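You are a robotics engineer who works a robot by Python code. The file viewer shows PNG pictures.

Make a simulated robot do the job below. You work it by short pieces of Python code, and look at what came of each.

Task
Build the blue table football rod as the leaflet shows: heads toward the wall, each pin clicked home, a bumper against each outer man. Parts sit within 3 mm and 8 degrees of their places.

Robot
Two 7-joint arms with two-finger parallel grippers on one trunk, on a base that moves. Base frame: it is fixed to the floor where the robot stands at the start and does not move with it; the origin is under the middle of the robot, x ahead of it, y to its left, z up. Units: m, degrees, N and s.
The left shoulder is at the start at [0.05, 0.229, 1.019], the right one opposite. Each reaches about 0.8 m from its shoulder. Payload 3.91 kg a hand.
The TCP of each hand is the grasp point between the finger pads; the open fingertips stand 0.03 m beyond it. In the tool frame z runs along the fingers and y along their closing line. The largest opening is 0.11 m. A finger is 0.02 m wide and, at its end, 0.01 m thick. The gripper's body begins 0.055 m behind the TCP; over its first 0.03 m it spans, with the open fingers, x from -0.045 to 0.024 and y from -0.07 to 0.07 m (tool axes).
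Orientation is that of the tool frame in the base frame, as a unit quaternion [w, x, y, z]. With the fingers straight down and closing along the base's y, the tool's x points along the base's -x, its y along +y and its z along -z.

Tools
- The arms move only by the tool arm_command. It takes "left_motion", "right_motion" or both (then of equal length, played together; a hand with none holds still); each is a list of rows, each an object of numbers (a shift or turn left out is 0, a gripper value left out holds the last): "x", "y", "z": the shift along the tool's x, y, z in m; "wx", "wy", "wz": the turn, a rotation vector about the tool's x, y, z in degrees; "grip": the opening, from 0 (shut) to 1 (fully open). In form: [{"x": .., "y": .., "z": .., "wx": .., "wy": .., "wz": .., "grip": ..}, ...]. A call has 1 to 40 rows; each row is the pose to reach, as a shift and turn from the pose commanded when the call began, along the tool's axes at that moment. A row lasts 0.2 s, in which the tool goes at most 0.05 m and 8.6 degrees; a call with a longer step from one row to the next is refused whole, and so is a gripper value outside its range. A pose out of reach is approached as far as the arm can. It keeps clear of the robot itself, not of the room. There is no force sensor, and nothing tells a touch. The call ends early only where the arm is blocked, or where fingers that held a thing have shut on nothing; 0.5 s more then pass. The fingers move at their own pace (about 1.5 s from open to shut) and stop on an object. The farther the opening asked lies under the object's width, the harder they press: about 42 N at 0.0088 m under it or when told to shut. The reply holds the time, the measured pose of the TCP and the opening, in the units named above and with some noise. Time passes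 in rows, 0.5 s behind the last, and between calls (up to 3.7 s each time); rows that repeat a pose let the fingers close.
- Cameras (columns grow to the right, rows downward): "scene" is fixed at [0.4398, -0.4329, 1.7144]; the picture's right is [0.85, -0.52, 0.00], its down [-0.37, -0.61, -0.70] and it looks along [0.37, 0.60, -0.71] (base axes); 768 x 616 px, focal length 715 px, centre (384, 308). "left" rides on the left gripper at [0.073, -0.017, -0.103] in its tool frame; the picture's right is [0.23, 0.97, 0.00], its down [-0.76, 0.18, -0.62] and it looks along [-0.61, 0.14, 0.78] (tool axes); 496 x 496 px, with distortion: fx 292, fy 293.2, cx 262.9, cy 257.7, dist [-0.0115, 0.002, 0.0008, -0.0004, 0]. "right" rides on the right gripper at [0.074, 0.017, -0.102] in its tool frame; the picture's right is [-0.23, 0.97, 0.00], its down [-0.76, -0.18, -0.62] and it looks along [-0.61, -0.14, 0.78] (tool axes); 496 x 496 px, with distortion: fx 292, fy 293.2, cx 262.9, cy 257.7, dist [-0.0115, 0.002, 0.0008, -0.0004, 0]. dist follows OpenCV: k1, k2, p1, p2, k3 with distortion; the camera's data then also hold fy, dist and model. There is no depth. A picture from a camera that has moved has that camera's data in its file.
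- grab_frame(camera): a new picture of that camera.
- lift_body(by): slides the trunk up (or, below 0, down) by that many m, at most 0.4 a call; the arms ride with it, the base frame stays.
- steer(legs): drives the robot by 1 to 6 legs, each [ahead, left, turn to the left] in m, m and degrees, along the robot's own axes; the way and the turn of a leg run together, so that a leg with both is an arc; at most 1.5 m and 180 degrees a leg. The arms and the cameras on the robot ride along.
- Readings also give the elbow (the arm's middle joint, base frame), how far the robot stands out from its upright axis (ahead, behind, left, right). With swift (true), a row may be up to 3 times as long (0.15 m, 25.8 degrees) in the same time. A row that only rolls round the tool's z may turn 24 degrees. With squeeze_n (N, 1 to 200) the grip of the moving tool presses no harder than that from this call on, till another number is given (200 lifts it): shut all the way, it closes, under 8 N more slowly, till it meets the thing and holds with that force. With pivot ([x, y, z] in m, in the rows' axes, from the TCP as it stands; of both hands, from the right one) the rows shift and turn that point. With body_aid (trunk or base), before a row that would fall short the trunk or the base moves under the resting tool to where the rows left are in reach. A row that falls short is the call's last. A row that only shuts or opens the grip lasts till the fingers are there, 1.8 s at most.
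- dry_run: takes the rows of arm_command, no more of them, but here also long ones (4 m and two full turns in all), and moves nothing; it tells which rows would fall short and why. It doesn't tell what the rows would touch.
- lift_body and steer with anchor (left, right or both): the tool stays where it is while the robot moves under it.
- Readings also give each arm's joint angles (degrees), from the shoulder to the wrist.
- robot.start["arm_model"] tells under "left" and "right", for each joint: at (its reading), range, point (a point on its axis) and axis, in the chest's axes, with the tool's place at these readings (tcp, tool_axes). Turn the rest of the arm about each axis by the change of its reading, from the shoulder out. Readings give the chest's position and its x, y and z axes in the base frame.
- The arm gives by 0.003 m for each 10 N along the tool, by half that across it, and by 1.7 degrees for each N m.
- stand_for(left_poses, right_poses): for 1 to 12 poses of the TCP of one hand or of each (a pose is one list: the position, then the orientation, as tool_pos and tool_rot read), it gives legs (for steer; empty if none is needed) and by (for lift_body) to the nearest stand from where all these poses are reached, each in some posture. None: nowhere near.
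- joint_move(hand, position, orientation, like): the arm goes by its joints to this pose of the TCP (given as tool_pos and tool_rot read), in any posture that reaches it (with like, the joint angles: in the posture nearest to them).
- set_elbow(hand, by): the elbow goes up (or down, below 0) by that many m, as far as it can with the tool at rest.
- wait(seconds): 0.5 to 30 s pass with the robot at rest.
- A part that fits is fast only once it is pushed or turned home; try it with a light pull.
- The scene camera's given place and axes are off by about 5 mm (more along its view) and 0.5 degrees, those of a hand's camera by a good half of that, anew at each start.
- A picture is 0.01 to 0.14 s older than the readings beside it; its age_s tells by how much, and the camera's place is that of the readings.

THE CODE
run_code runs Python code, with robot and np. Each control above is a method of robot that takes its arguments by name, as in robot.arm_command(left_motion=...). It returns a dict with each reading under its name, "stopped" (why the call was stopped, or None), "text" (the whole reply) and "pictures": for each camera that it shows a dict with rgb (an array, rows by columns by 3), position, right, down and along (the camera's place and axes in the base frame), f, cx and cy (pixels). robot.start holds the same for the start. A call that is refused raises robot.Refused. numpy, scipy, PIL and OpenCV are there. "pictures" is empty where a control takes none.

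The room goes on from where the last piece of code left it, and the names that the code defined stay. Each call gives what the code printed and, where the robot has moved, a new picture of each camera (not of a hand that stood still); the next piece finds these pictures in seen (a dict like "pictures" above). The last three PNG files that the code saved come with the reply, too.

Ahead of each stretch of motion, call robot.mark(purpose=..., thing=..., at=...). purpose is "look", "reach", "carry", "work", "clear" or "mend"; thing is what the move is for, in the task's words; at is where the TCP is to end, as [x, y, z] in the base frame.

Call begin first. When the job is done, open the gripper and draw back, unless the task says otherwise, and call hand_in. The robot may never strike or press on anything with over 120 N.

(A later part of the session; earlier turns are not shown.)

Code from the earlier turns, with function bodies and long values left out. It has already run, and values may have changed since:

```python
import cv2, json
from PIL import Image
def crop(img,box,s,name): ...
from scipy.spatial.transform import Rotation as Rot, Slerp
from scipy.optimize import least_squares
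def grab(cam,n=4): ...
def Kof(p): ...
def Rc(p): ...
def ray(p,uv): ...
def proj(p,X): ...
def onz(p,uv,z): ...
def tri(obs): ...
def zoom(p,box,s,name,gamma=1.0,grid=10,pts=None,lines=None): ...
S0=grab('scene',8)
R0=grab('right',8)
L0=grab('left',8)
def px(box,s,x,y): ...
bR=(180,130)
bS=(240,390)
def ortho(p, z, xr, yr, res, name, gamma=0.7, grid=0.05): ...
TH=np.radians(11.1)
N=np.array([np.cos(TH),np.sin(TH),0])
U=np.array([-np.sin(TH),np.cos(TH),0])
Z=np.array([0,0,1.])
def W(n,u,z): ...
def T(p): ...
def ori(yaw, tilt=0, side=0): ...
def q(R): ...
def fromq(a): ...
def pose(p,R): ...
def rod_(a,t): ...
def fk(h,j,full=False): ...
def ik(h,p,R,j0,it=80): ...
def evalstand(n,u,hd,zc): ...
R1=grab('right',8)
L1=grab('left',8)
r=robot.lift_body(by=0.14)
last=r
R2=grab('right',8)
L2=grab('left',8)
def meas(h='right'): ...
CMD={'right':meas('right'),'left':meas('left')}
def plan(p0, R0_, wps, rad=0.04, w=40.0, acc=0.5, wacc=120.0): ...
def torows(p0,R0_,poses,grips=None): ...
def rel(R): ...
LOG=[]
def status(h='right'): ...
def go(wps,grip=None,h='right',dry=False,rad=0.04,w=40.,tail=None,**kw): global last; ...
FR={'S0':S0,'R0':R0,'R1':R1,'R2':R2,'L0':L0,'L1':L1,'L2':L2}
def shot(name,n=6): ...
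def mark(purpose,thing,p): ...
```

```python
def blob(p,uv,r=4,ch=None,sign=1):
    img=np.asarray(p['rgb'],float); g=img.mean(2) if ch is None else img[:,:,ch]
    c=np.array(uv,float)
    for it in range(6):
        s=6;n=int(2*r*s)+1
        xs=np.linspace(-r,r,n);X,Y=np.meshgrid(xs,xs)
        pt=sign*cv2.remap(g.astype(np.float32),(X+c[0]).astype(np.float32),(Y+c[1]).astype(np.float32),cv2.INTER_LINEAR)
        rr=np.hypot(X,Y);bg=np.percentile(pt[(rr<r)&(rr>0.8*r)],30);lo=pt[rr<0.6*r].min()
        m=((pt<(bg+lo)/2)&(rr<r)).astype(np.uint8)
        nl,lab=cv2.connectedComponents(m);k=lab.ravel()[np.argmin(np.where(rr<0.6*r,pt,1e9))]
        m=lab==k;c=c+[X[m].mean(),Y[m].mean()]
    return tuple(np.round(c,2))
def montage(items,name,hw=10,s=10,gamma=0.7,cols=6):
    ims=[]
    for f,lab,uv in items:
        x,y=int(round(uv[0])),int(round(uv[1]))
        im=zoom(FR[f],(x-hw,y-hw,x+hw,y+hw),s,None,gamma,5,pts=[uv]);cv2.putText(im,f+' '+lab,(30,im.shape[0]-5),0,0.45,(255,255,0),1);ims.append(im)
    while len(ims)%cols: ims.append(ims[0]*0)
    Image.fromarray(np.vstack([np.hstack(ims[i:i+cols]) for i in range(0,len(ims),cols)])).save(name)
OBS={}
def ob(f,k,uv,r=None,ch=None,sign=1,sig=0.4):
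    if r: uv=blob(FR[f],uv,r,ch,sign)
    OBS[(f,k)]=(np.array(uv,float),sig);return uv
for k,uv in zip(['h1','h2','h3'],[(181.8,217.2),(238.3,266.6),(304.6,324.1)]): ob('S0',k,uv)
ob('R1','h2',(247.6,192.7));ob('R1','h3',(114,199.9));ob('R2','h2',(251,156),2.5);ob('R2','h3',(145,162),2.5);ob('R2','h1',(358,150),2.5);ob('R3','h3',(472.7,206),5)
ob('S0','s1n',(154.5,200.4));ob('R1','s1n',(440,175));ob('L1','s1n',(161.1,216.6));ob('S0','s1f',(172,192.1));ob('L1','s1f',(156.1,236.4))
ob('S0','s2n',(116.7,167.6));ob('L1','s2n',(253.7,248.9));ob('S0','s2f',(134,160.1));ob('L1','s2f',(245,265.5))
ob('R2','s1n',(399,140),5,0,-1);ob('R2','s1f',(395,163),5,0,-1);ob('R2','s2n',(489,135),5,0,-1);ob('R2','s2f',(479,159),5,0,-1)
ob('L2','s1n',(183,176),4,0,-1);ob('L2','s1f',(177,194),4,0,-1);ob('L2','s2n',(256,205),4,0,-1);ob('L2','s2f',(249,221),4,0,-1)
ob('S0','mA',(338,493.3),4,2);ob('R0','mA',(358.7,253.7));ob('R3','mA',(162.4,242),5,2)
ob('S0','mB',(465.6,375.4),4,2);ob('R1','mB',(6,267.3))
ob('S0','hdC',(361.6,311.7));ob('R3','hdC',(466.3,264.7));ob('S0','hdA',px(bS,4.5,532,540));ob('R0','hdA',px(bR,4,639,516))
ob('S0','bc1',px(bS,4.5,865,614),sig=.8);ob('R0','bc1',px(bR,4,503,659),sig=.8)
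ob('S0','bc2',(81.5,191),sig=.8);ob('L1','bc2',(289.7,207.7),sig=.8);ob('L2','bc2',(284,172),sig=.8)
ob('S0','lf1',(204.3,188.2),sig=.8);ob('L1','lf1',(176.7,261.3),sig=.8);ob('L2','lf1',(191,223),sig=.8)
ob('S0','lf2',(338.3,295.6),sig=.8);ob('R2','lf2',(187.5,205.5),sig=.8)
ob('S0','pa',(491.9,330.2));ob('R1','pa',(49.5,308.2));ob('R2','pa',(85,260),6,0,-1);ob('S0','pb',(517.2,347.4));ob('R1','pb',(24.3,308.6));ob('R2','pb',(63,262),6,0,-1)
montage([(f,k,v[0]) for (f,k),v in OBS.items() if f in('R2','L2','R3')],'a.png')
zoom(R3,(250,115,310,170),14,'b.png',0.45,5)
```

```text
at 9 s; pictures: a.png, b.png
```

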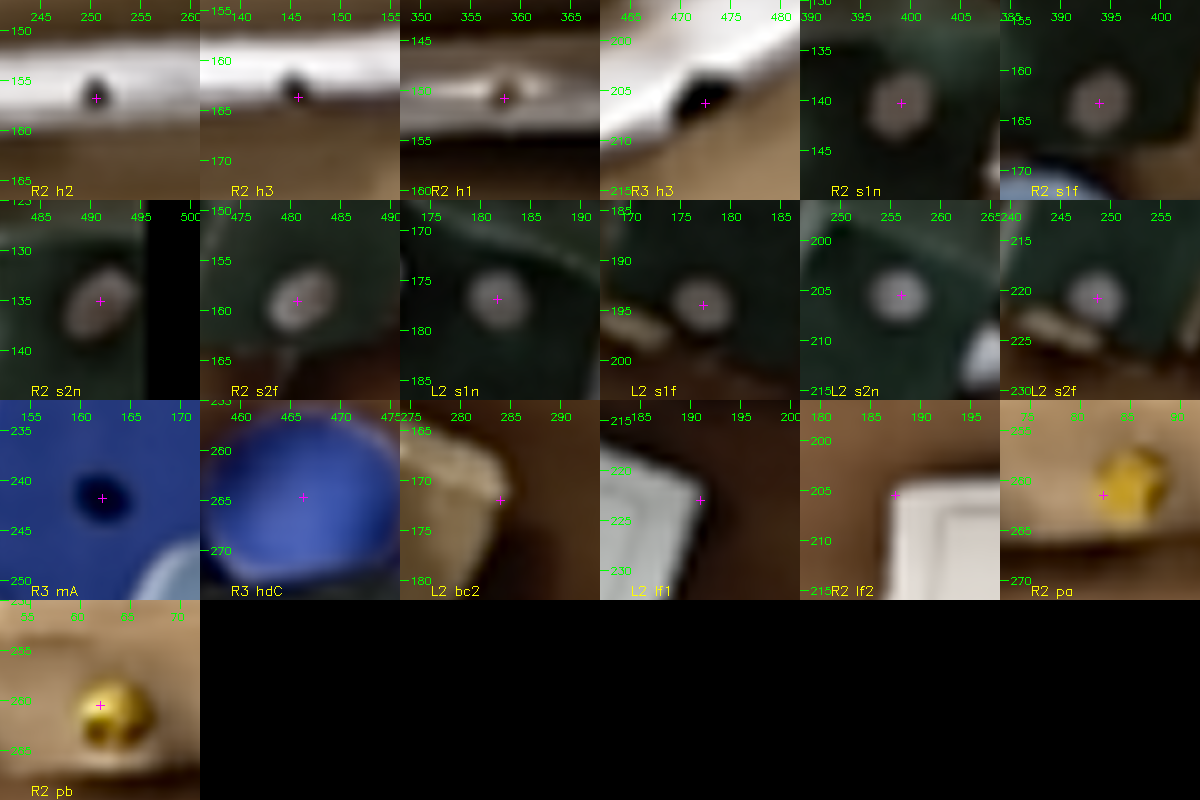

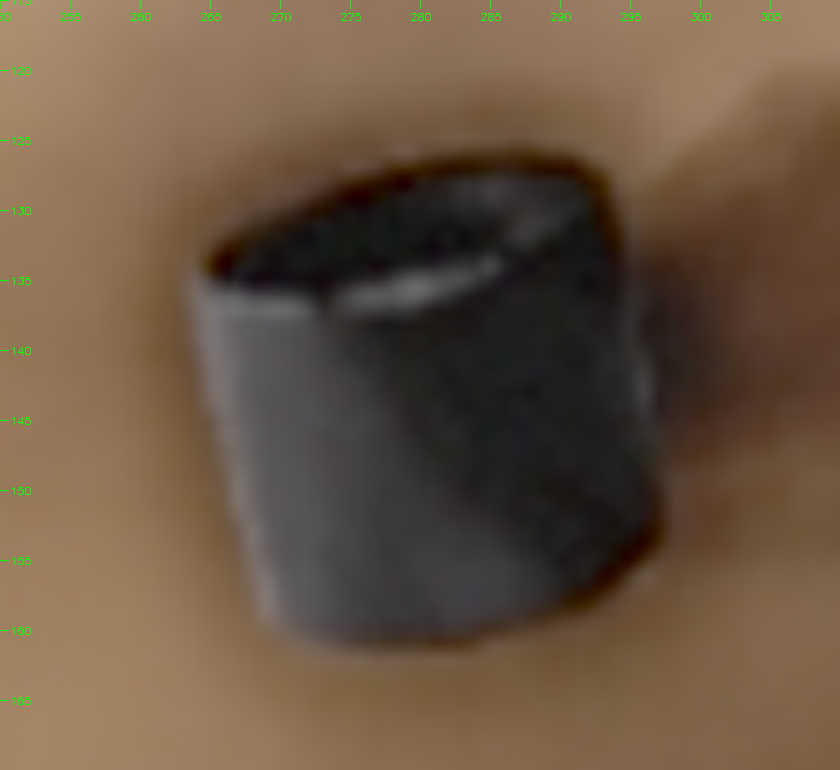

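```python
ob('R2','h2',(250.5,156.2));ob('R2','h3',(145.4,163.0));ob('R2','h1',(358.4,150.3));ob('R3','h3',(472.4,206.0));ob('R2','pa',(85.7,260.4));ob('R2','pb',(63.4,261.6));ob('L2','bc2',(285,171.5),sig=.8);ob('L2','lf1',(191.7,221.6),sig=.8);ob('R2','lf2',(187.1,204.2),sig=.8)
PTS={};CAL={'S':np.zeros(6),'R':np.zeros(6),'L':np.zeros(6)};FN={}
def rv(v): return cv2.Rodrigues(np.array(v,float))[0]
def corr(p,m,fn=np.zeros(6)):
    R=Rc(p);o=dict(p);o['position']=p['position']+R@m[:3]+fn[:3];R2=rv(fn[3:])@R@rv(m[3:])
    o['right'],o['down'],o['along']=R2.T;return o
def C(f,own=True): return corr(FR[f],CAL[f[0]],FN.get(f,np.zeros(6)) if own else np.zeros(6))
def fproj(p,X):
    c=(np.atleast_2d(X)-p['position'])@np.array([p['right'],p['down'],p['along']]).T;n=c[:,:2]/c[:,2:3]
    d=p.get('dist',np.zeros(5)); r2=(n**2).sum(1); rad=1+d[0]*r2+d[1]*r2**2
    u=n[:,0]*rad+2*d[2]*n[:,0]*n[:,1]+d[3]*(r2+2*n[:,0]**2); v=n[:,1]*rad+d[2]*(r2+2*n[:,1]**2)+2*d[3]*n[:,0]*n[:,1]
    return np.c_[u*p['f']+p['cx'],v*p.get('fy',p['f'])+p['cy']]
EXTRA=[]
def BA(show=True):
    cnt={}
    for f,k in OBS: cnt.setdefault(k,[]).append(f)
    ks=[k for k in cnt if len(cnt[k])>1];fs=sorted({f for k in ks for f in cnt[k] if f[0]!='S'}|{f for e in EXTRA for f in getattr(e,'frames',[]) if f[0]!='S'})
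    for k in ks:
        if k not in PTS: PTS[k]=tri([(C(f),OBS[f,k][0]) for f in cnt[k]])[0]
    ks2=ks+[k for k in PTS if k.startswith('_')]
    x0=np.concatenate([CAL[c] for c in 'SRL']+[FN.get(f,np.zeros(6)) for f in fs]+[PTS[k] for k in ks2])
    allf=fs+sorted({f for f,k in OBS if f[0]=='S'})
    per={f:[k for k in ks if (f,k) in OBS] for f in allf}
    def un(x):
        cal={c:x[6*i:6*i+6] for i,c in enumerate('SRL')};fn={f:x[18+6*i:24+6*i] for i,f in enumerate(fs)}
        o=18+6*len(fs);return cal,fn,{k:x[o+3*i:o+3*i+3] for i,k in enumerate(ks2)}
    def res(x):
        cal,fn,pt=un(x);out=[cal['S']/np.r_[.005,.005,.01,[np.radians(.5)]*3]]+[cal[c]/np.r_[.0025,.0025,.004,[np.radians(.3)]*3] for c in 'RL']
        out+=[fn[f]/np.r_[[.0005]*3,[np.radians(.1)]*3] for f in fs];cams={}
        for f in allf:
            p=cams[f]=corr(FR[f],cal[f[0]],fn.get(f,np.zeros(6)))
            if per[f]: out.append(((fproj(p,np.array([pt[k] for k in per[f]]))-np.array([OBS[f,k][0] for k in per[f]]))/np.array([[OBS[f,k][1]] for k in per[f]])).ravel())
        for e in EXTRA: out.append(np.ravel(e(pt,cams,cal)))
        return np.concatenate(out)
    s=least_squares(res,x0,x_scale=1e-3,loss='soft_l1',f_scale=2,max_nfev=25)
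    cal,fn,pt=un(s.x);CAL.update(cal);FN.update(fn);PTS.update(pt)
    sd=un(np.sqrt(np.diag(np.linalg.pinv(s.jac.T@s.jac))))
    print('cost',round(2*s.cost,1),'dof',len(s.fun)-len(x0))
    for c in 'SRL': print(c,np.round(CAL[c][:3]*1e3,1),np.round(np.degrees(CAL[c][3:]),2),'sd',np.round(sd[0][c][:3]*1e3,1),np.round(np.degrees(sd[0][c][3:]),2))
    for k in ks2:
        if show is True or k in show:
            if k[0]=='_': print(k,PTS[k],np.round(sd[2][k]*1e3,1))
            else: print(k,T(PTS[k]),np.round(sd[2][k]*1e3,1),{f:np.round(fproj(C(f),PTS[k])[0]-OBS[f,k][0],1).tolist() for f in cnt[k] if np.abs(fproj(C(f),PTS[k])[0]-OBS[f,k][0]).max()>0.7})
def level(pt,cams,cal):
    return [(pt['h1'][2]-pt['h2'][2])/3e-4,(pt['h3'][2]-pt['h2'][2])/3e-4,*((pt['h1']+pt['h3']-2*pt['h2'])[:2]/3e-4),(pt['s1n'][2]-pt['s1f'][2])/2e-4,(pt['s2n'][2]-pt['s1f'][2])/3e-4,(pt['s2f'][2]-pt['s1f'][2])/3e-4]
EXTRA.append(level)
BA()
```

```text
cost 24.7 dof 58
S [ 1.6 -1.8 13. ] [0.23 0.03 0.04] sd [3.2 4.1 4.1] [0.22 0.17 0.17]
R [-1.  -2.  -3.9] [ 0.15 -0.07  0.23] sd [1.8 2.2 2.7] [0.2  0.17 0.12]
L [-1.7  0.4 -0. ] [-0.12 -0.19 -0.07] sd [2.2 2.1 3. ] [0.23 0.25 0.21]
h1 [0.7895 0.5231 0.8875] [2.5 2.  3.1] {}
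h2 [0.7895 0.3389 0.8875] [2.4 1.9 3.1] {}
h3 [0.7896 0.1548 0.8876] [2.4 2.  3.1] {}
s1n [0.771  0.5818 0.9032] [2.5 2.2 3.5] {}
s1f [0.8089 0.5819 0.9032] [2.6 2.3 3.5] {}
s2n [0.7708 0.7279 0.9032] [2.6 2.6 3.5] {}
s2f [0.809  0.7274 0.9031] [2.7 2.7 3.5] {}
mA [ 0.6395 -0.105   0.8757] [2.1 2.3 3. ] {}
mB [ 0.9077 -0.0822  0.8752] [2.8 2.6 3.3] {}
hdC [0.8898 0.1341 0.8619] [2.7 2.3 3.4] {}
hdA [ 0.6474 -0.1358  0.8643] [2.4 2.4 3.6] {}
bc1 [ 0.7014 -0.217   0.8659] [2.9 2.7 4.4] {}
bc2 [0.7005 0.7585 0.8653] [2.7 3.2 4.5] {}
lf1 [0.893  0.6209 0.8505] [3.2 2.9 4.1] {}
lf2 [0.8926 0.1983 0.8511] [2.9 2.5 3.9] {}
pa [ 1.0018 -0.0504  0.8822] [3.  2.7 3.5] {}
pb [ 1.0027 -0.101   0.8816] [3.  2.7 3.5] {}
at 9 s; pictures: none, as the robot has not moved
```

```python
def circ(c,a,r,n=72):
    a=a/np.linalg.norm(a);e1=np.cross(a,Z if abs(a[2])<0.9 else N);e1/=np.linalg.norm(e1);e2=np.cross(e1,a);t=np.linspace(0,2*np.pi,n+1)[:,None]
    return c+r*(np.cos(t)*e1+np.sin(t)*e2)
def dirv(yaw,pitch=0): y=np.radians(yaw);pp=np.radians(pitch);return (np.cos(y)*N+np.sin(y)*U)*np.cos(pp)+np.sin(pp)*Z
def cyl(c,a,r,l): return [circ(c-a*l/2,a,r),circ(c+a*l/2,a,r)]
from scipy.spatial import ConvexHull
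def hulldist(uv,pts):
    h=ConvexHull(uv);return (pts@h.equations[:,:2].T+h.equations[:,2]).max(1)
def samp(g,P): return cv2.remap(g.astype(np.float32),P[...,0].astype(np.float32),P[...,1].astype(np.float32),cv2.INTER_CUBIC)
def edge_search(p,pts,nrm,rng=3,wt=(1,0,0),sign=1,thr=4):
    g=np.asarray(p['rgb'],float)@np.array(wt,float);t=np.arange(-rng,rng+.01,0.125)
    P=pts[:,None,:]+t[None,:,None]*nrm[:,None,:];tg=np.c_[-nrm[:,1],nrm[:,0]][:,None,:]
    d=sum(samp(g,P+k*tg+0.6*nrm[:,None,:])-samp(g,P+k*tg-0.6*nrm[:,None,:]) for k in(-.7,0,.7))/3
    d=np.abs(d) if sign==0 else d*sign
    i=d.argmax(1);mx=d.max(1);wgt=np.clip(d-0.6*mx[:,None],0,None)*(np.abs(t[None]-t[i][:,None])<1.3)+1e-12
    tt=(wgt*t).sum(1)/wgt.sum(1);ok=(mx>thr)&(i>1)&(i<len(t)-2)
    return (pts+tt[:,None]*nrm)[ok]
def hull_edges(p,uv,rng=3,n=60,**kw):
    h=ConvexHull(uv);v=uv[np.r_[h.vertices,h.vertices[0]]];s=np.r_[0,np.cumsum(np.linalg.norm(np.diff(v,axis=0),axis=1))]
    f=lambda x:np.c_[np.interp(x%s[-1],s,v[:,0]),np.interp(x%s[-1],s,v[:,1])]
    x=np.linspace(0,s[-1],n,endpoint=False);tg=f(x+.5)-f(x-.5);tg/=np.linalg.norm(tg,axis=1)[:,None]
    return edge_search(p,f(x),np.c_[tg[:,1],-tg[:,0]],rng,**kw)
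def fitbump(fs,x0,rngs=(5,3,2),prior=None,name='a.png'):
    x=np.array(x0,float);cams={f:C(f) for f in fs}
    mdl=lambda x:np.vstack(cyl(W(*x[:3]),dirv(x[3]),x[4],x[5]))
    for rng in rngs:
        E={f:hull_edges(cams[f],fproj(cams[f],mdl(x)),rng) for f in fs}
        s=least_squares(lambda x:np.concatenate([hulldist(fproj(cams[f],mdl(x)),E[f]) for f in fs]+([prior(x)] if prior else [])),x,x_scale=[1e-3]*3+[1,1e-3,1e-3],loss='cauchy',f_scale=.5);x=s.x
    ims=[]
    for f in fs:
        uv=fproj(cams[f],mdl(x));c=uv.mean(0).astype(int);hw=int(np.ptp(uv,axis=0).max()*0.75)
        ims.append(cv2.resize(zoom(cams[f],(c[0]-hw,c[1]-hw,c[0]+hw,c[1]+hw),200/hw,None,0.5,0,pts=E[f][::2],lines=[uv[:73],uv[73:]]),(400,400)))
    Image.fromarray(np.hstack(ims)).save(name);print(x,'rms',np.median(np.abs(s.fun)));return x
c0=T(onz(C('R3'),(281,143.5),0.863));print(c0)
B1=fitbump(['R3','S0','L0','R2'],[*c0,-26,0.013,0.024])
```

```text
[0.6421 0.0492 0.863 ]
[  0.6428   0.0492   0.862  -26.4071   0.0126   0.0219] rms 0.27797255628116346
at 9 s; pictures: a.png
```

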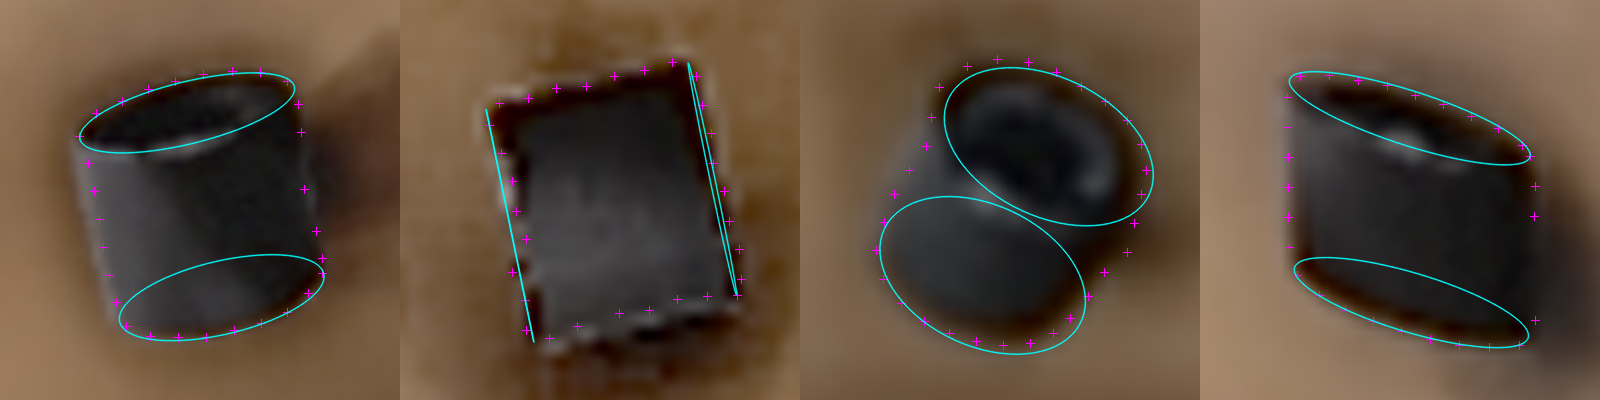

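```python
Image.fromarray(np.vstack([np.hstack([zoom(R0,(125,210,185,270),10,None,0.55,5),zoom(R0,(360,160,420,220),10,None,0.8,5)]),np.hstack([zoom(R3,(175,200,235,260),10,None,0.55,5),zoom(R3,(300,172,360,232),10,None,0.7,5)])])).save('a.png')
Image.fromarray(np.hstack([zoom(R1,(125,210,185,270),10,None,0.55,5),zoom(R2,(360,160,420,220),10,None,0.8,5)])).save('b.png')
def tool_of(f):
    r=FR[f]['r'];h={'R':'right','L':'left'}[f[0]];return np.array(r[h+'_tool_pos']),fromq(r[h+'_tool_rot'])
for f in ['R0','R1','R2','R3']:
    p,R=tool_of(f);g=FR[f]['r']['right_finger_gap']
    print(f,R.inv().apply(FR[f]['position']-p),(R.inv()*Rot.from_matrix(Rc(FR[f]))).as_rotvec(degrees=True))
    print(proj(C(f,False),p+R.apply([[sx*.01,sy*g/2,.03] for sy in(-1,1) for sx in(1,-1)])).round(1).tolist())
```

```text
R0 [ 0.0741  0.0185 -0.1023] [-27.2512 -34.4434  98.6894]
[[159.4, 224.8], [174.7, 253.6], [368.5, 180.2], [369.1, 215.4]]
R1 [ 0.075   0.0175 -0.1029] [-27.2735 -34.5891  98.7811]
[[162.6, 224.9], [177.6, 253.5], [370.8, 180.1], [371.2, 215.1]]
R2 [ 0.073   0.0169 -0.1013] [-27.0833 -34.4048  98.7033]
[[161.2, 223.9], [176.5, 253.1], [372.9, 178.7], [373.1, 214.5]]
R3 [ 0.0738  0.0166 -0.1028] [-27.2665 -34.4224  98.7586]
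[[210.6, 212.9], [222.6, 243.3], [315.9, 190.2], [320.5, 223.8]]
at 9 s; pictures: a.png, b.png
```

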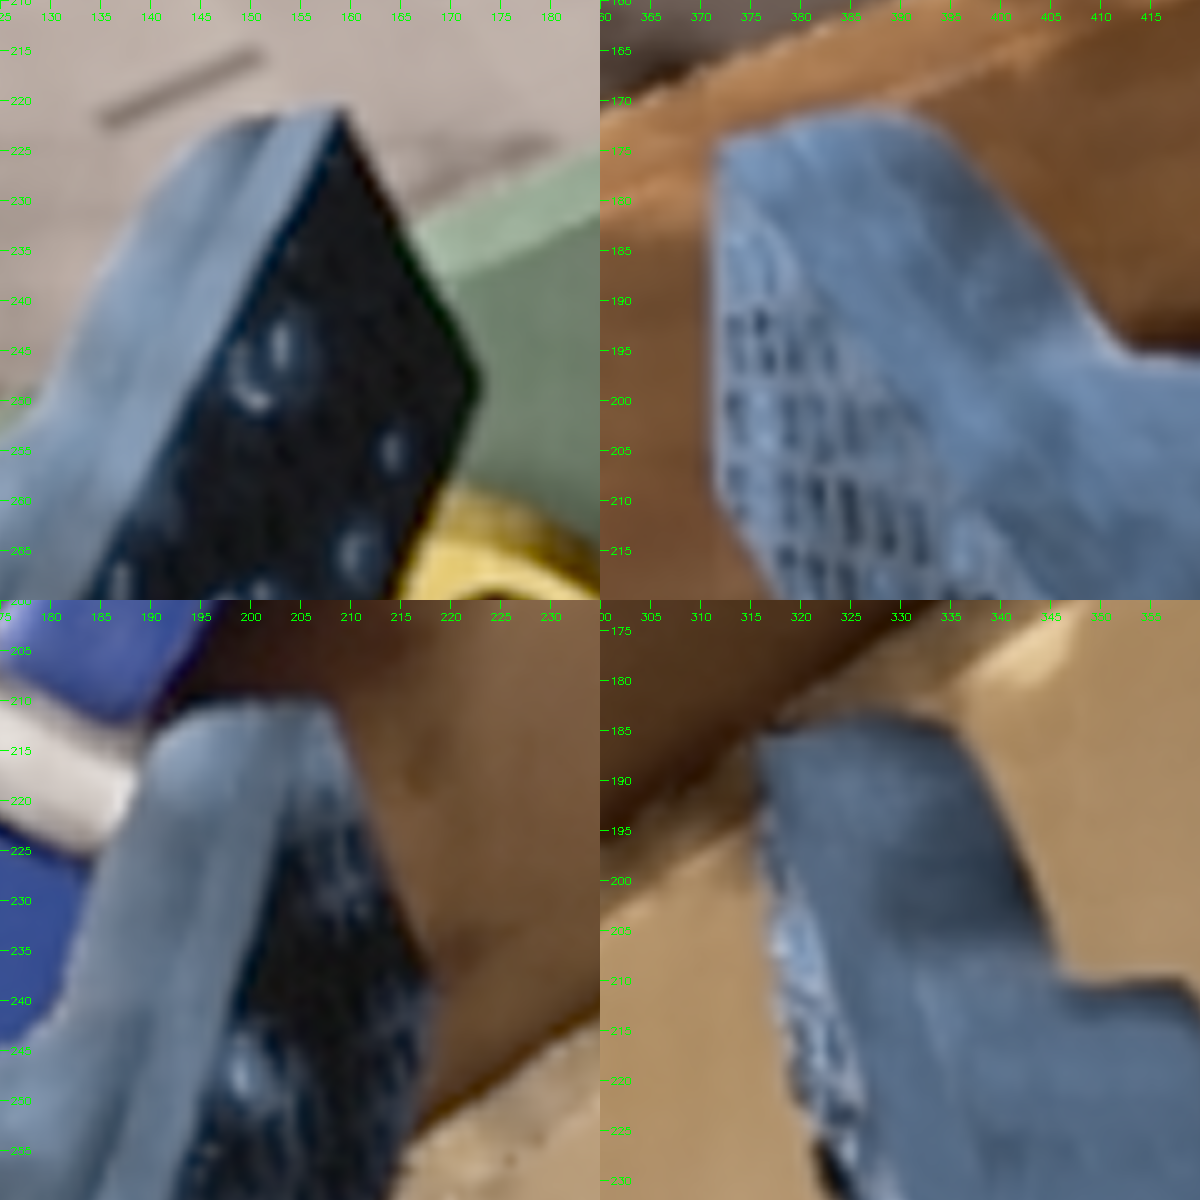

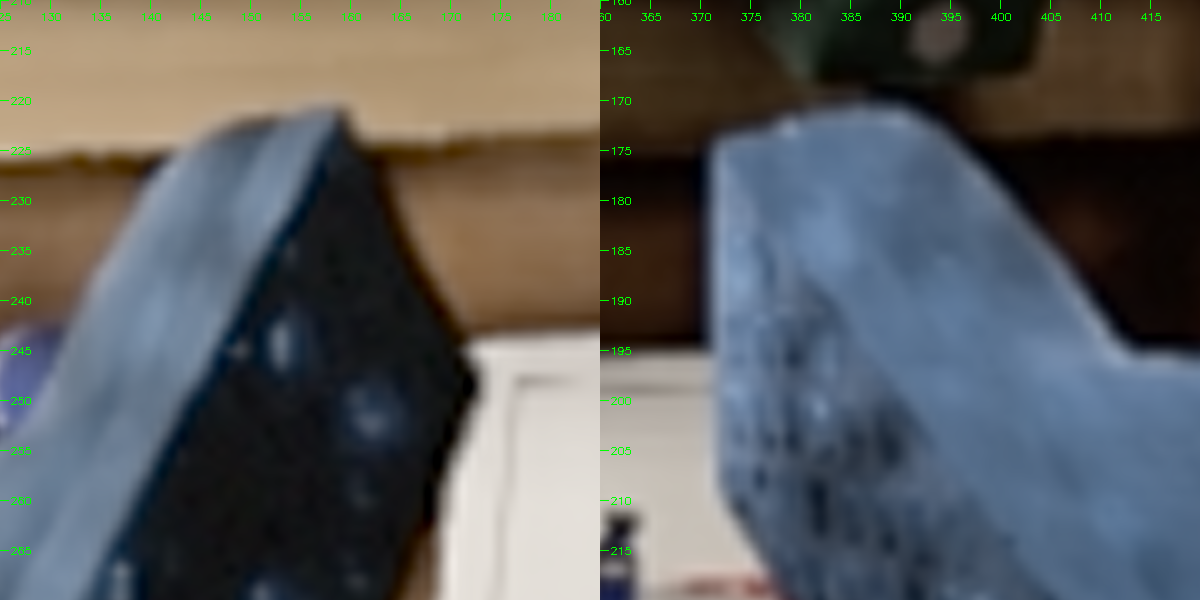

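```python
RAW={}
def fuse():
    global MP,MR
    fs=[f for f in FR if f[0]=='R']
    for f in fs:
        if f not in RAW: RAW[f]=(np.array(FR[f]['position']),Rot.from_matrix(Rc(FR[f])))
    MP=(np.sum([tool_of(f)[1].inv().apply(RAW[f][0]-tool_of(f)[0]) for f in fs],0)+6*np.array([.074,.017,-.102]))/(len(fs)+6)
    MR=Rot.concatenate([tool_of(f)[1].inv()*RAW[f][1] for f in fs]).mean()
    for f in fs:
        p,R=tool_of(f);FR[f]['position']=(RAW[f][0]+p+R.apply(MP))/2
        FR[f]['right'],FR[f]['down'],FR[f]['along']=Rot.concatenate([R*MR,RAW[f][1]]).mean().as_matrix().T
fuse()
def toolcam(m=None,f='R0'):
    p=dict(FR[f]);p['position']=MP;p['right'],p['down'],p['along']=MR.as_matrix().T;return corr(p,CAL['R'] if m is None else m)
def tool(f):
    p=corr(FR[f],np.zeros(6),FN.get(f,np.zeros(6)));R=Rot.from_matrix(Rc(p))*MR.inv();return p['position']-R.apply(MP),R
FT=[(.11,1,-1,(159.3,220.3),.5),(.11,-1,-1,(173.4,248.5),.7),(.11,1,1,(371.3,173.8),.5),(.11,-1,1,(371.5,209.3),.7),(.0552,1,-1,(207.8,209.6),.6),(.0552,-1,-1,(218.7,238.7),1),(.0552,1,1,(315.2,185.5),.6)]
PTS['_f']=np.array([.01,0,.03])
def fing(pt,cams,cal):
    hw,c,zt=pt['_f'];P=np.array([[sx*hw,sy*(g/2+c),zt] for g,sx,sy,uv,s in FT])
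    return np.r_[((fproj(toolcam(cal['R']),P)-np.array([a[3] for a in FT]))/np.array([[a[4]] for a in FT])).ravel(),(hw-.01)/5e-4,c/5e-4,(zt-.03)/5e-4]
EXTRA.append(fing)
BA()
c0=T(onz(C('R3'),(281,143.5),PTS['mA'][2]-.013));print(c0)
B1=fitbump(['R3','S0','L0','R2'],[*c0,-26,0.013,0.022])
print(toolcam()['position'],T(tool('R3')[0]))
```

```text
cost 28.9 dof 72
S [ 3.9 -2.  11.3] [ 0.28  0.06 -0.  ] sd [3.  4.  3.6] [0.21 0.16 0.14]
R [-0.1  0.5 -3.2] [ 0.14 -0.11  0.22] sd [0.5 0.6 1.1] [0.19 0.16 0.09]
L [-1.4  1.7  0.7] [-0.27 -0.16 -0.1 ] sd [2.1 2.  2.5] [0.23 0.23 0.2 ]
h1 [0.7928 0.5241 0.887 ] [1.4 1.3 1.6] {}
h2 [0.7928 0.3393 0.887 ] [1.3 1.  1.6] {}
h3 [0.7929 0.1544 0.887 ] [1.3 1.  1.6] {}
s1n [0.7743 0.5832 0.9024] [1.5 1.7 2.3] {}
s1f [0.8124 0.5834 0.9024] [1.6 1.8 2.3] {}
s2n [0.7741 0.7299 0.9024] [1.6 2.3 2.3] {}
s2f [0.8125 0.7294 0.9023] [1.7 2.3 2.3] {}
mA [ 0.6422 -0.1063  0.8757] [1.1 1.2 1.6] {}
mB [ 0.9113 -0.0832  0.8749] [1.8 1.6 1.9] {}
hdC [0.8933 0.1336 0.8615] [1.8 1.3 2.1] {}
hdA [ 0.65   -0.1373  0.8643] [1.5 1.4 2.4] {}
bc1 [ 0.7042 -0.2186  0.8659] [2.1 1.8 3.4] {}
bc2 [0.7035 0.7606 0.8642] [1.9 2.9 3.6] {}
lf1 [0.8969 0.6226 0.8496] [2.3 2.5 3.1] {}
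lf2 [0.8963 0.1982 0.8506] [2.  1.8 2.7] {}
pa [ 1.0057 -0.0513  0.882 ] [2.  1.7 2. ] {}
pb [ 1.0066 -0.1021  0.8815] [2.  1.7 2. ] {}
_f [0.0097 0.0004 0.0301] [0.2 0.3 0.5]
[0.6448 0.0484 0.8627]
[  0.6456   0.0486   0.8616 -26.4298   0.0127   0.0219] rms 0.19323075499994502
[ 0.0756  0.0174 -0.105 ] [0.6333 0.0386 1.0202]
at 9 s; pictures: a.png
```

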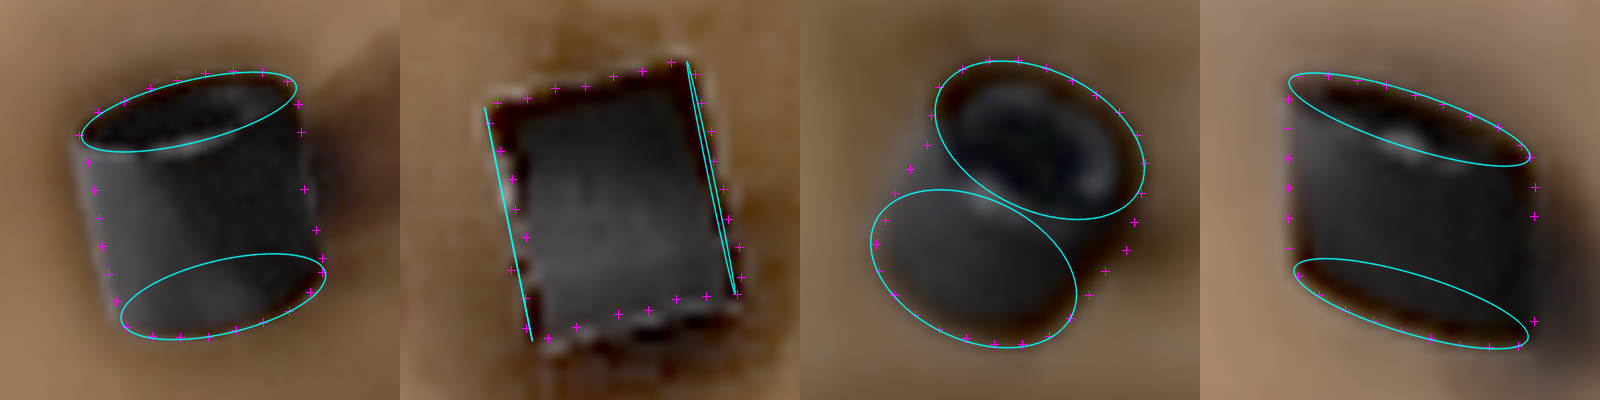

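```python
def sync(f,g=0.7,gr=0.7):
    p,R=tool(f);pc,Rc_=CMD['right'];d=(R*Rc_.inv()).as_rotvec()
    print('sync mm',np.round(T(p-pc)*1e3,1),'deg',np.round(np.degrees(T(d)),2))
    CMD['right']=(pc+g*(p-pc),Rot.from_rotvec(gr*d)*Rc_)
sync('R3')
Rb=ori(B1[3]);pg=W(*B1[:3])-Rb.apply([0.002,0,0.022])
mark('reach','first bumper',pg)
go([(pg+0.03*Z,Rb,0.15)],grip=0.42)
shot('R4');fuse();print(T(tool('R4')[0]))
B1=fitbump(['R4','R3','S0','L0'],B1,name='b.png')
```

```text
sync mm [-1.7 -1.4  0.2] deg [-0.18 -0.02 -0.01]
6 rows
t 10.6 stopped None | tcp [0.6464 0.0504 0.914 ] (np.float64(-26.5), array([0.15, 0.07])) meas-cmd mm [-1.   2.7  0.4] deg [ 0.07 -0.15 -0.07] gap 0.0467 
  j [108.9, 93.8, -120.3, 127.9, -98.1, 81.6, -108.3] chest [0.2025, 0.4217, 1.1602]
[0.6472 0.0503 0.914 ]
[  0.6458   0.0486   0.8617 -26.6576   0.0126   0.0221] rms 0.19303830486173013
at 11 s; pictures: scene, right, b.png
```

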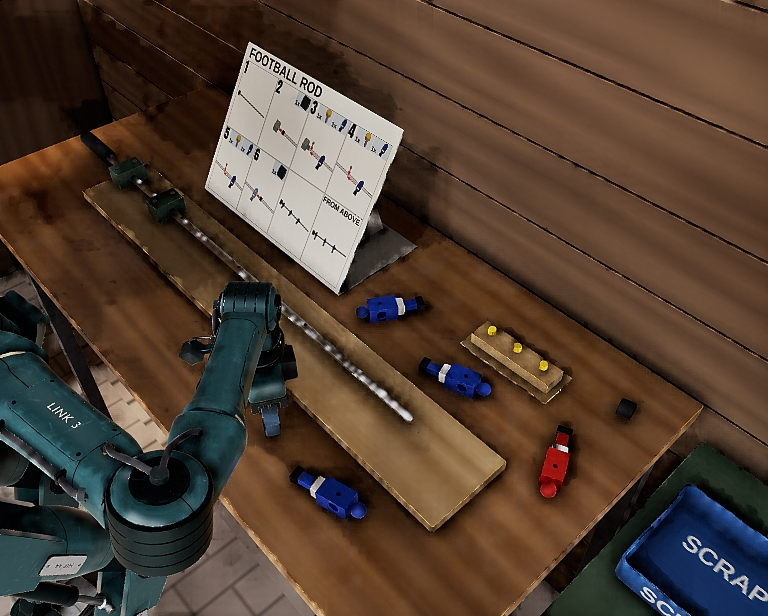

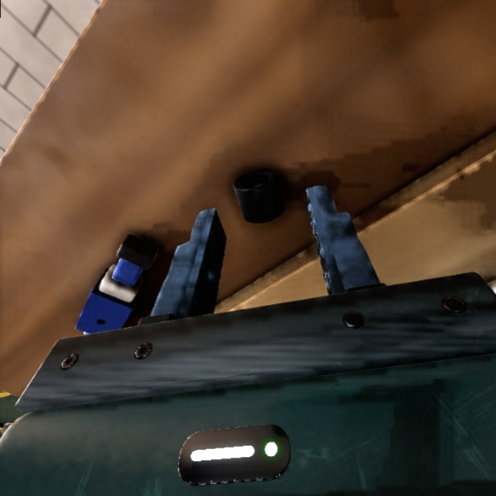

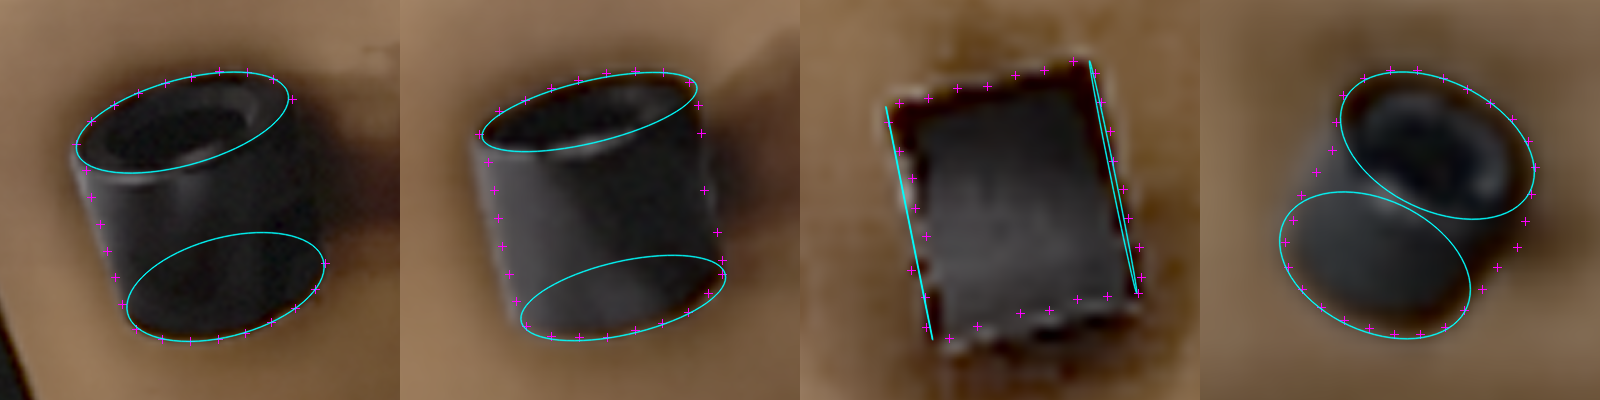

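```python
sync('R4',0.6)
Rb=ori(B1[3]);pg=W(*B1[:3])-Rb.apply([0.002,0,0.022])
go([(pg,Rb,0.08)],tail=0.0)
shot('R5');fuse();print(T(tool('R5')[0]))
tc=toolcam()
zoom(R5,(210,165,320,275),9,'a.png',0.45,10,lines=[fproj(tc,c) for c in cyl(np.array([.002,0,.022]),np.array([1.,0,0]),.013,.022)])
```

```text
sync mm [-0.2  2.6  0.4] deg [ 0.08 -0.17 -0.06]
4 rows
t 12.3 stopped None | tcp [0.6489 0.0485 0.8841] (np.float64(-26.5), array([-0.15, -0.07])) meas-cmd mm [1.3 0.8 0.4] deg [-0.07  0.15  0.16] gap 0.0254 
  j [104.9, 92.0, -122.9, 125.9, -101.3, 75.8, -107.9] chest [0.2025, 0.4217, 1.1602]
[0.649  0.0479 0.884 ]
at 12 s; pictures: scene, right, a.png
```

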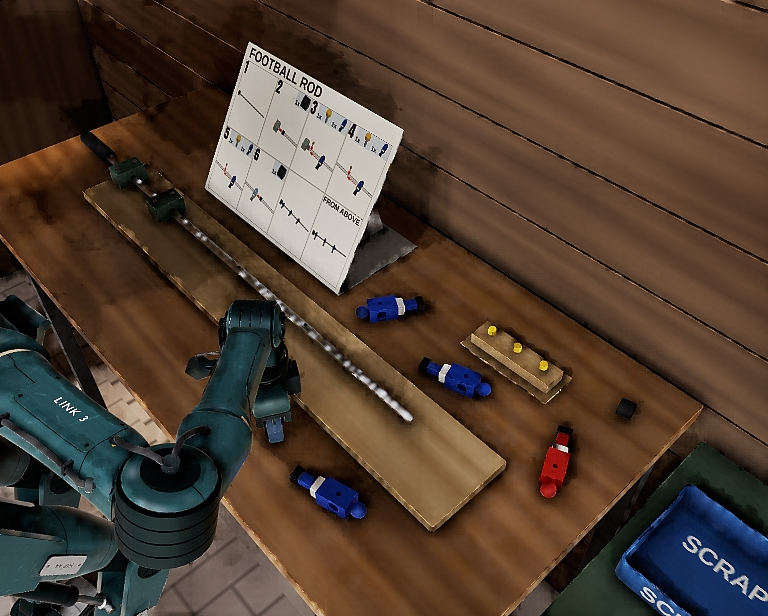

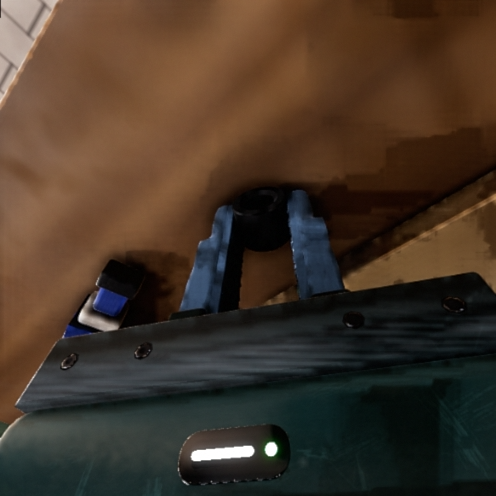

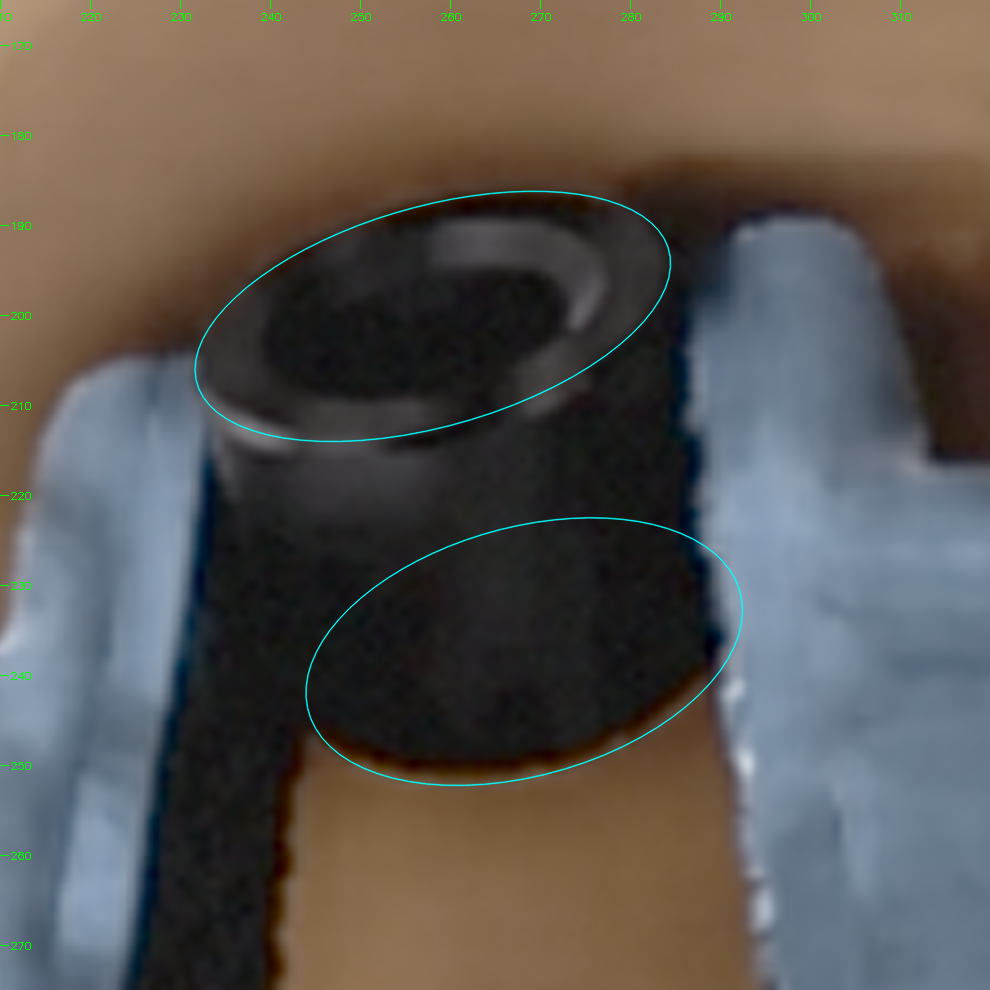

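```python
print(T(onz(C('S0'),(411.5,419),0.879)),T(onz(C('R2'),(13,169.5),0.879)))
pt=W(.793,-.112,.935)
mark('carry','first bumper',W(.793,-.105,.901))
p0,R0_=CMD['right']
go([(p0+0.062*Z+0.01*N,ori(-30),0.15),(pt,ori(-90),0.2)],rad=0.03)
shot('R6');fuse();print(T(tool('R6')[0]))
def rodlines(p,n,z,u0,u1,r=0.008,dn=0,dz=0):
    us=np.linspace(u0,u1,30);A=np.array([W(n+dn*(u-.2),u,z+dz*(u-.2)) for u in us]);v=A[0]-p['position'];v-=U*(v@U);d=np.linalg.norm(v);v/=d;s=np.cross(v,U);k=r/d
    return [fproj(p,A+r*(sg*s*np.sqrt(1-k*k)-v*k)) for sg in(1,-1)]
zoom(R6,(130,0,400,280),4,'a.png',0.7,20,lines=rodlines(C('R6'),.793,.879,-.08,0.0))
```

```text
[ 0.7938 -0.0875  0.879 ] [ 0.7936 -0.0935  0.879 ]
12 rows
t 15.2 stopped None | tcp [ 0.7949 -0.1104  0.9345] (np.float64(-89.74), array([0.09, 0.07])) meas-cmd mm [ 1.9  1.6 -0.5] deg [ 0.07 -0.09  0.26] gap 0.0254 
  j [103.7, 78.9, -114.1, 75.8, -84.7, 80.3, -84.0] chest [0.2004, 0.4222, 1.1622]
[ 0.7949 -0.1111  0.9345]
at 15 s; pictures: scene, right, a.png
```

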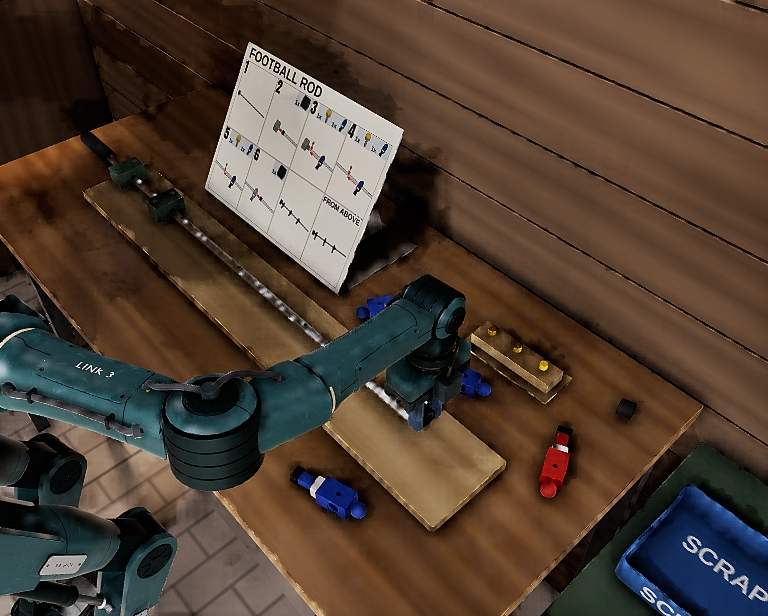

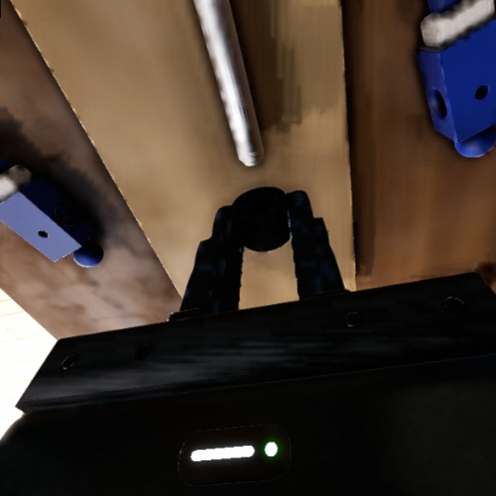

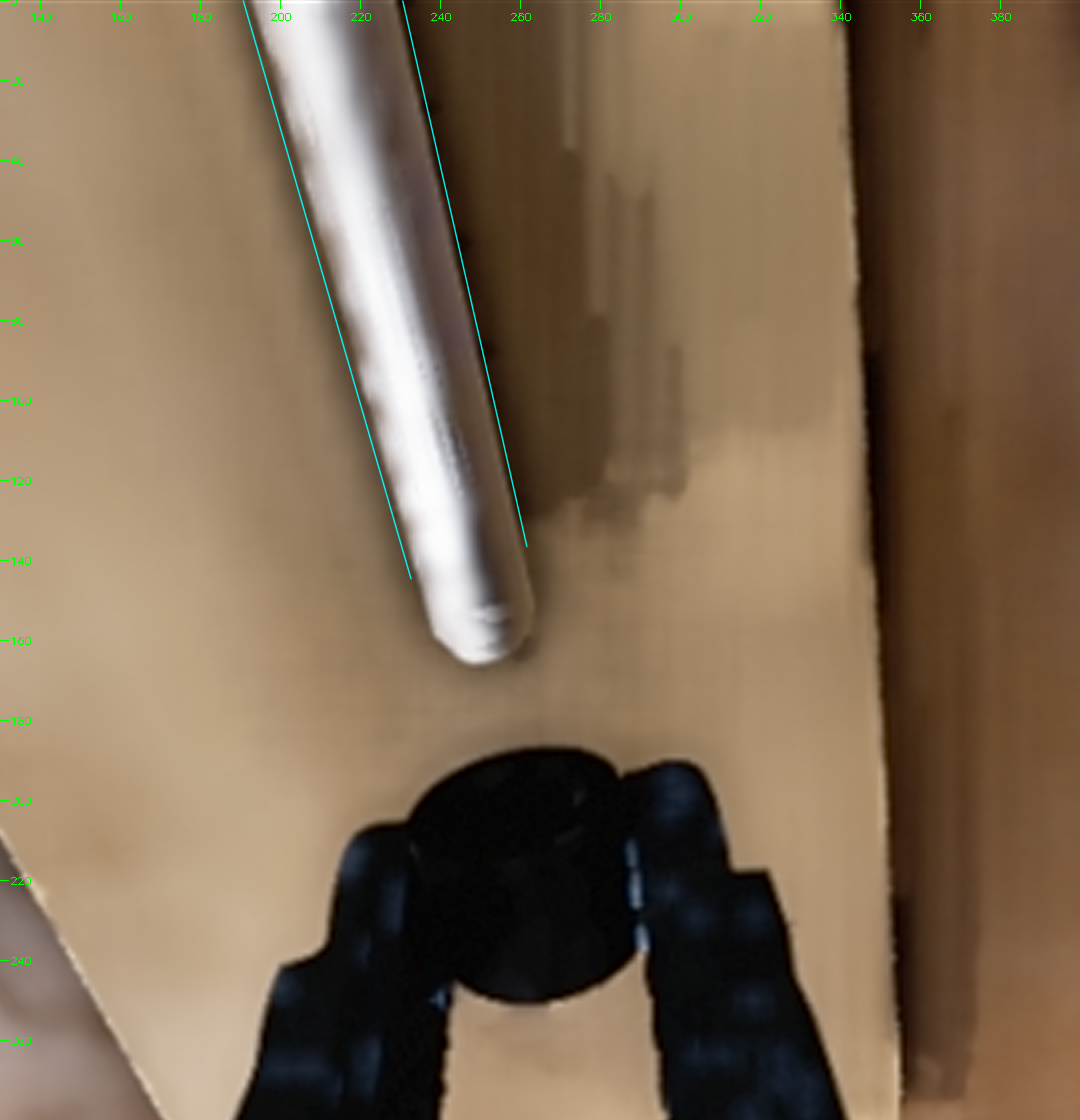

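```python
print(ob('R6','mA',(43,234),8,2),ob('R6','mB',(482,92),11,2),ob('R4','mA',(100,323),7,2))
def rodedges(f,u0,u1,n=.793,z=.879,rng=2.5,r=.0078):
    p=C(f);Ls=rodlines(p,n,z,u0,u1,r);out=[]
    for a,b in((0,1),(1,0)):
        L=Ls[a];tg=np.gradient(L,axis=0);tg/=np.linalg.norm(tg,axis=1)[:,None];nr=np.c_[tg[:,1],-tg[:,0]];nr*=np.sign(((L-Ls[b])*nr).sum(1))[:,None]
        out.append(edge_search(p,L,nr,rng,wt=(0.5,0,-1),sign=1,thr=1.5))
    return out
RE={'R6':rodedges('R6',-.08,-.01),'R3':rodedges('R3',.075,.15),'R1':rodedges('R1',.03,.5,rng=2),'S0':rodedges('S0',-.07,.5,rng=2),'R2':rodedges('R2',-.07,.5,rng=2)}
zoom(R6,(180,0,290,180),6,'a.png',0.7,10,pts=np.vstack(RE['R6']),lines=rodlines(C('R6'),.793,.879,-.08,0.0))
Image.fromarray(np.vstack([zoom(R3,(376,175,496,260),9,None,0.7,10,pts=np.vstack(RE['R3']),lines=rodlines(C('R3'),.793,.879,.05,0.2)),zoom(R1,(200,170,320,205),9,None,0.7,10,pts=np.vstack(RE['R1']),lines=rodlines(C('R1'),.793,.879,.05,0.5))])).save('b.png')
Image.fromarray(np.hstack([zoom(R6,(0,130,115,300),6,None,0.6,10),zoom(R6,(400,0,496,170),6,None,0.6,10)])).save('c.png')
```

```text
(np.float64(42.38), np.float64(233.69)) (np.float64(480.88), np.float64(92.11)) (np.float64(100.56), np.float64(321.43))
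at 15 s; pictures: a.png, b.png, c.png
```

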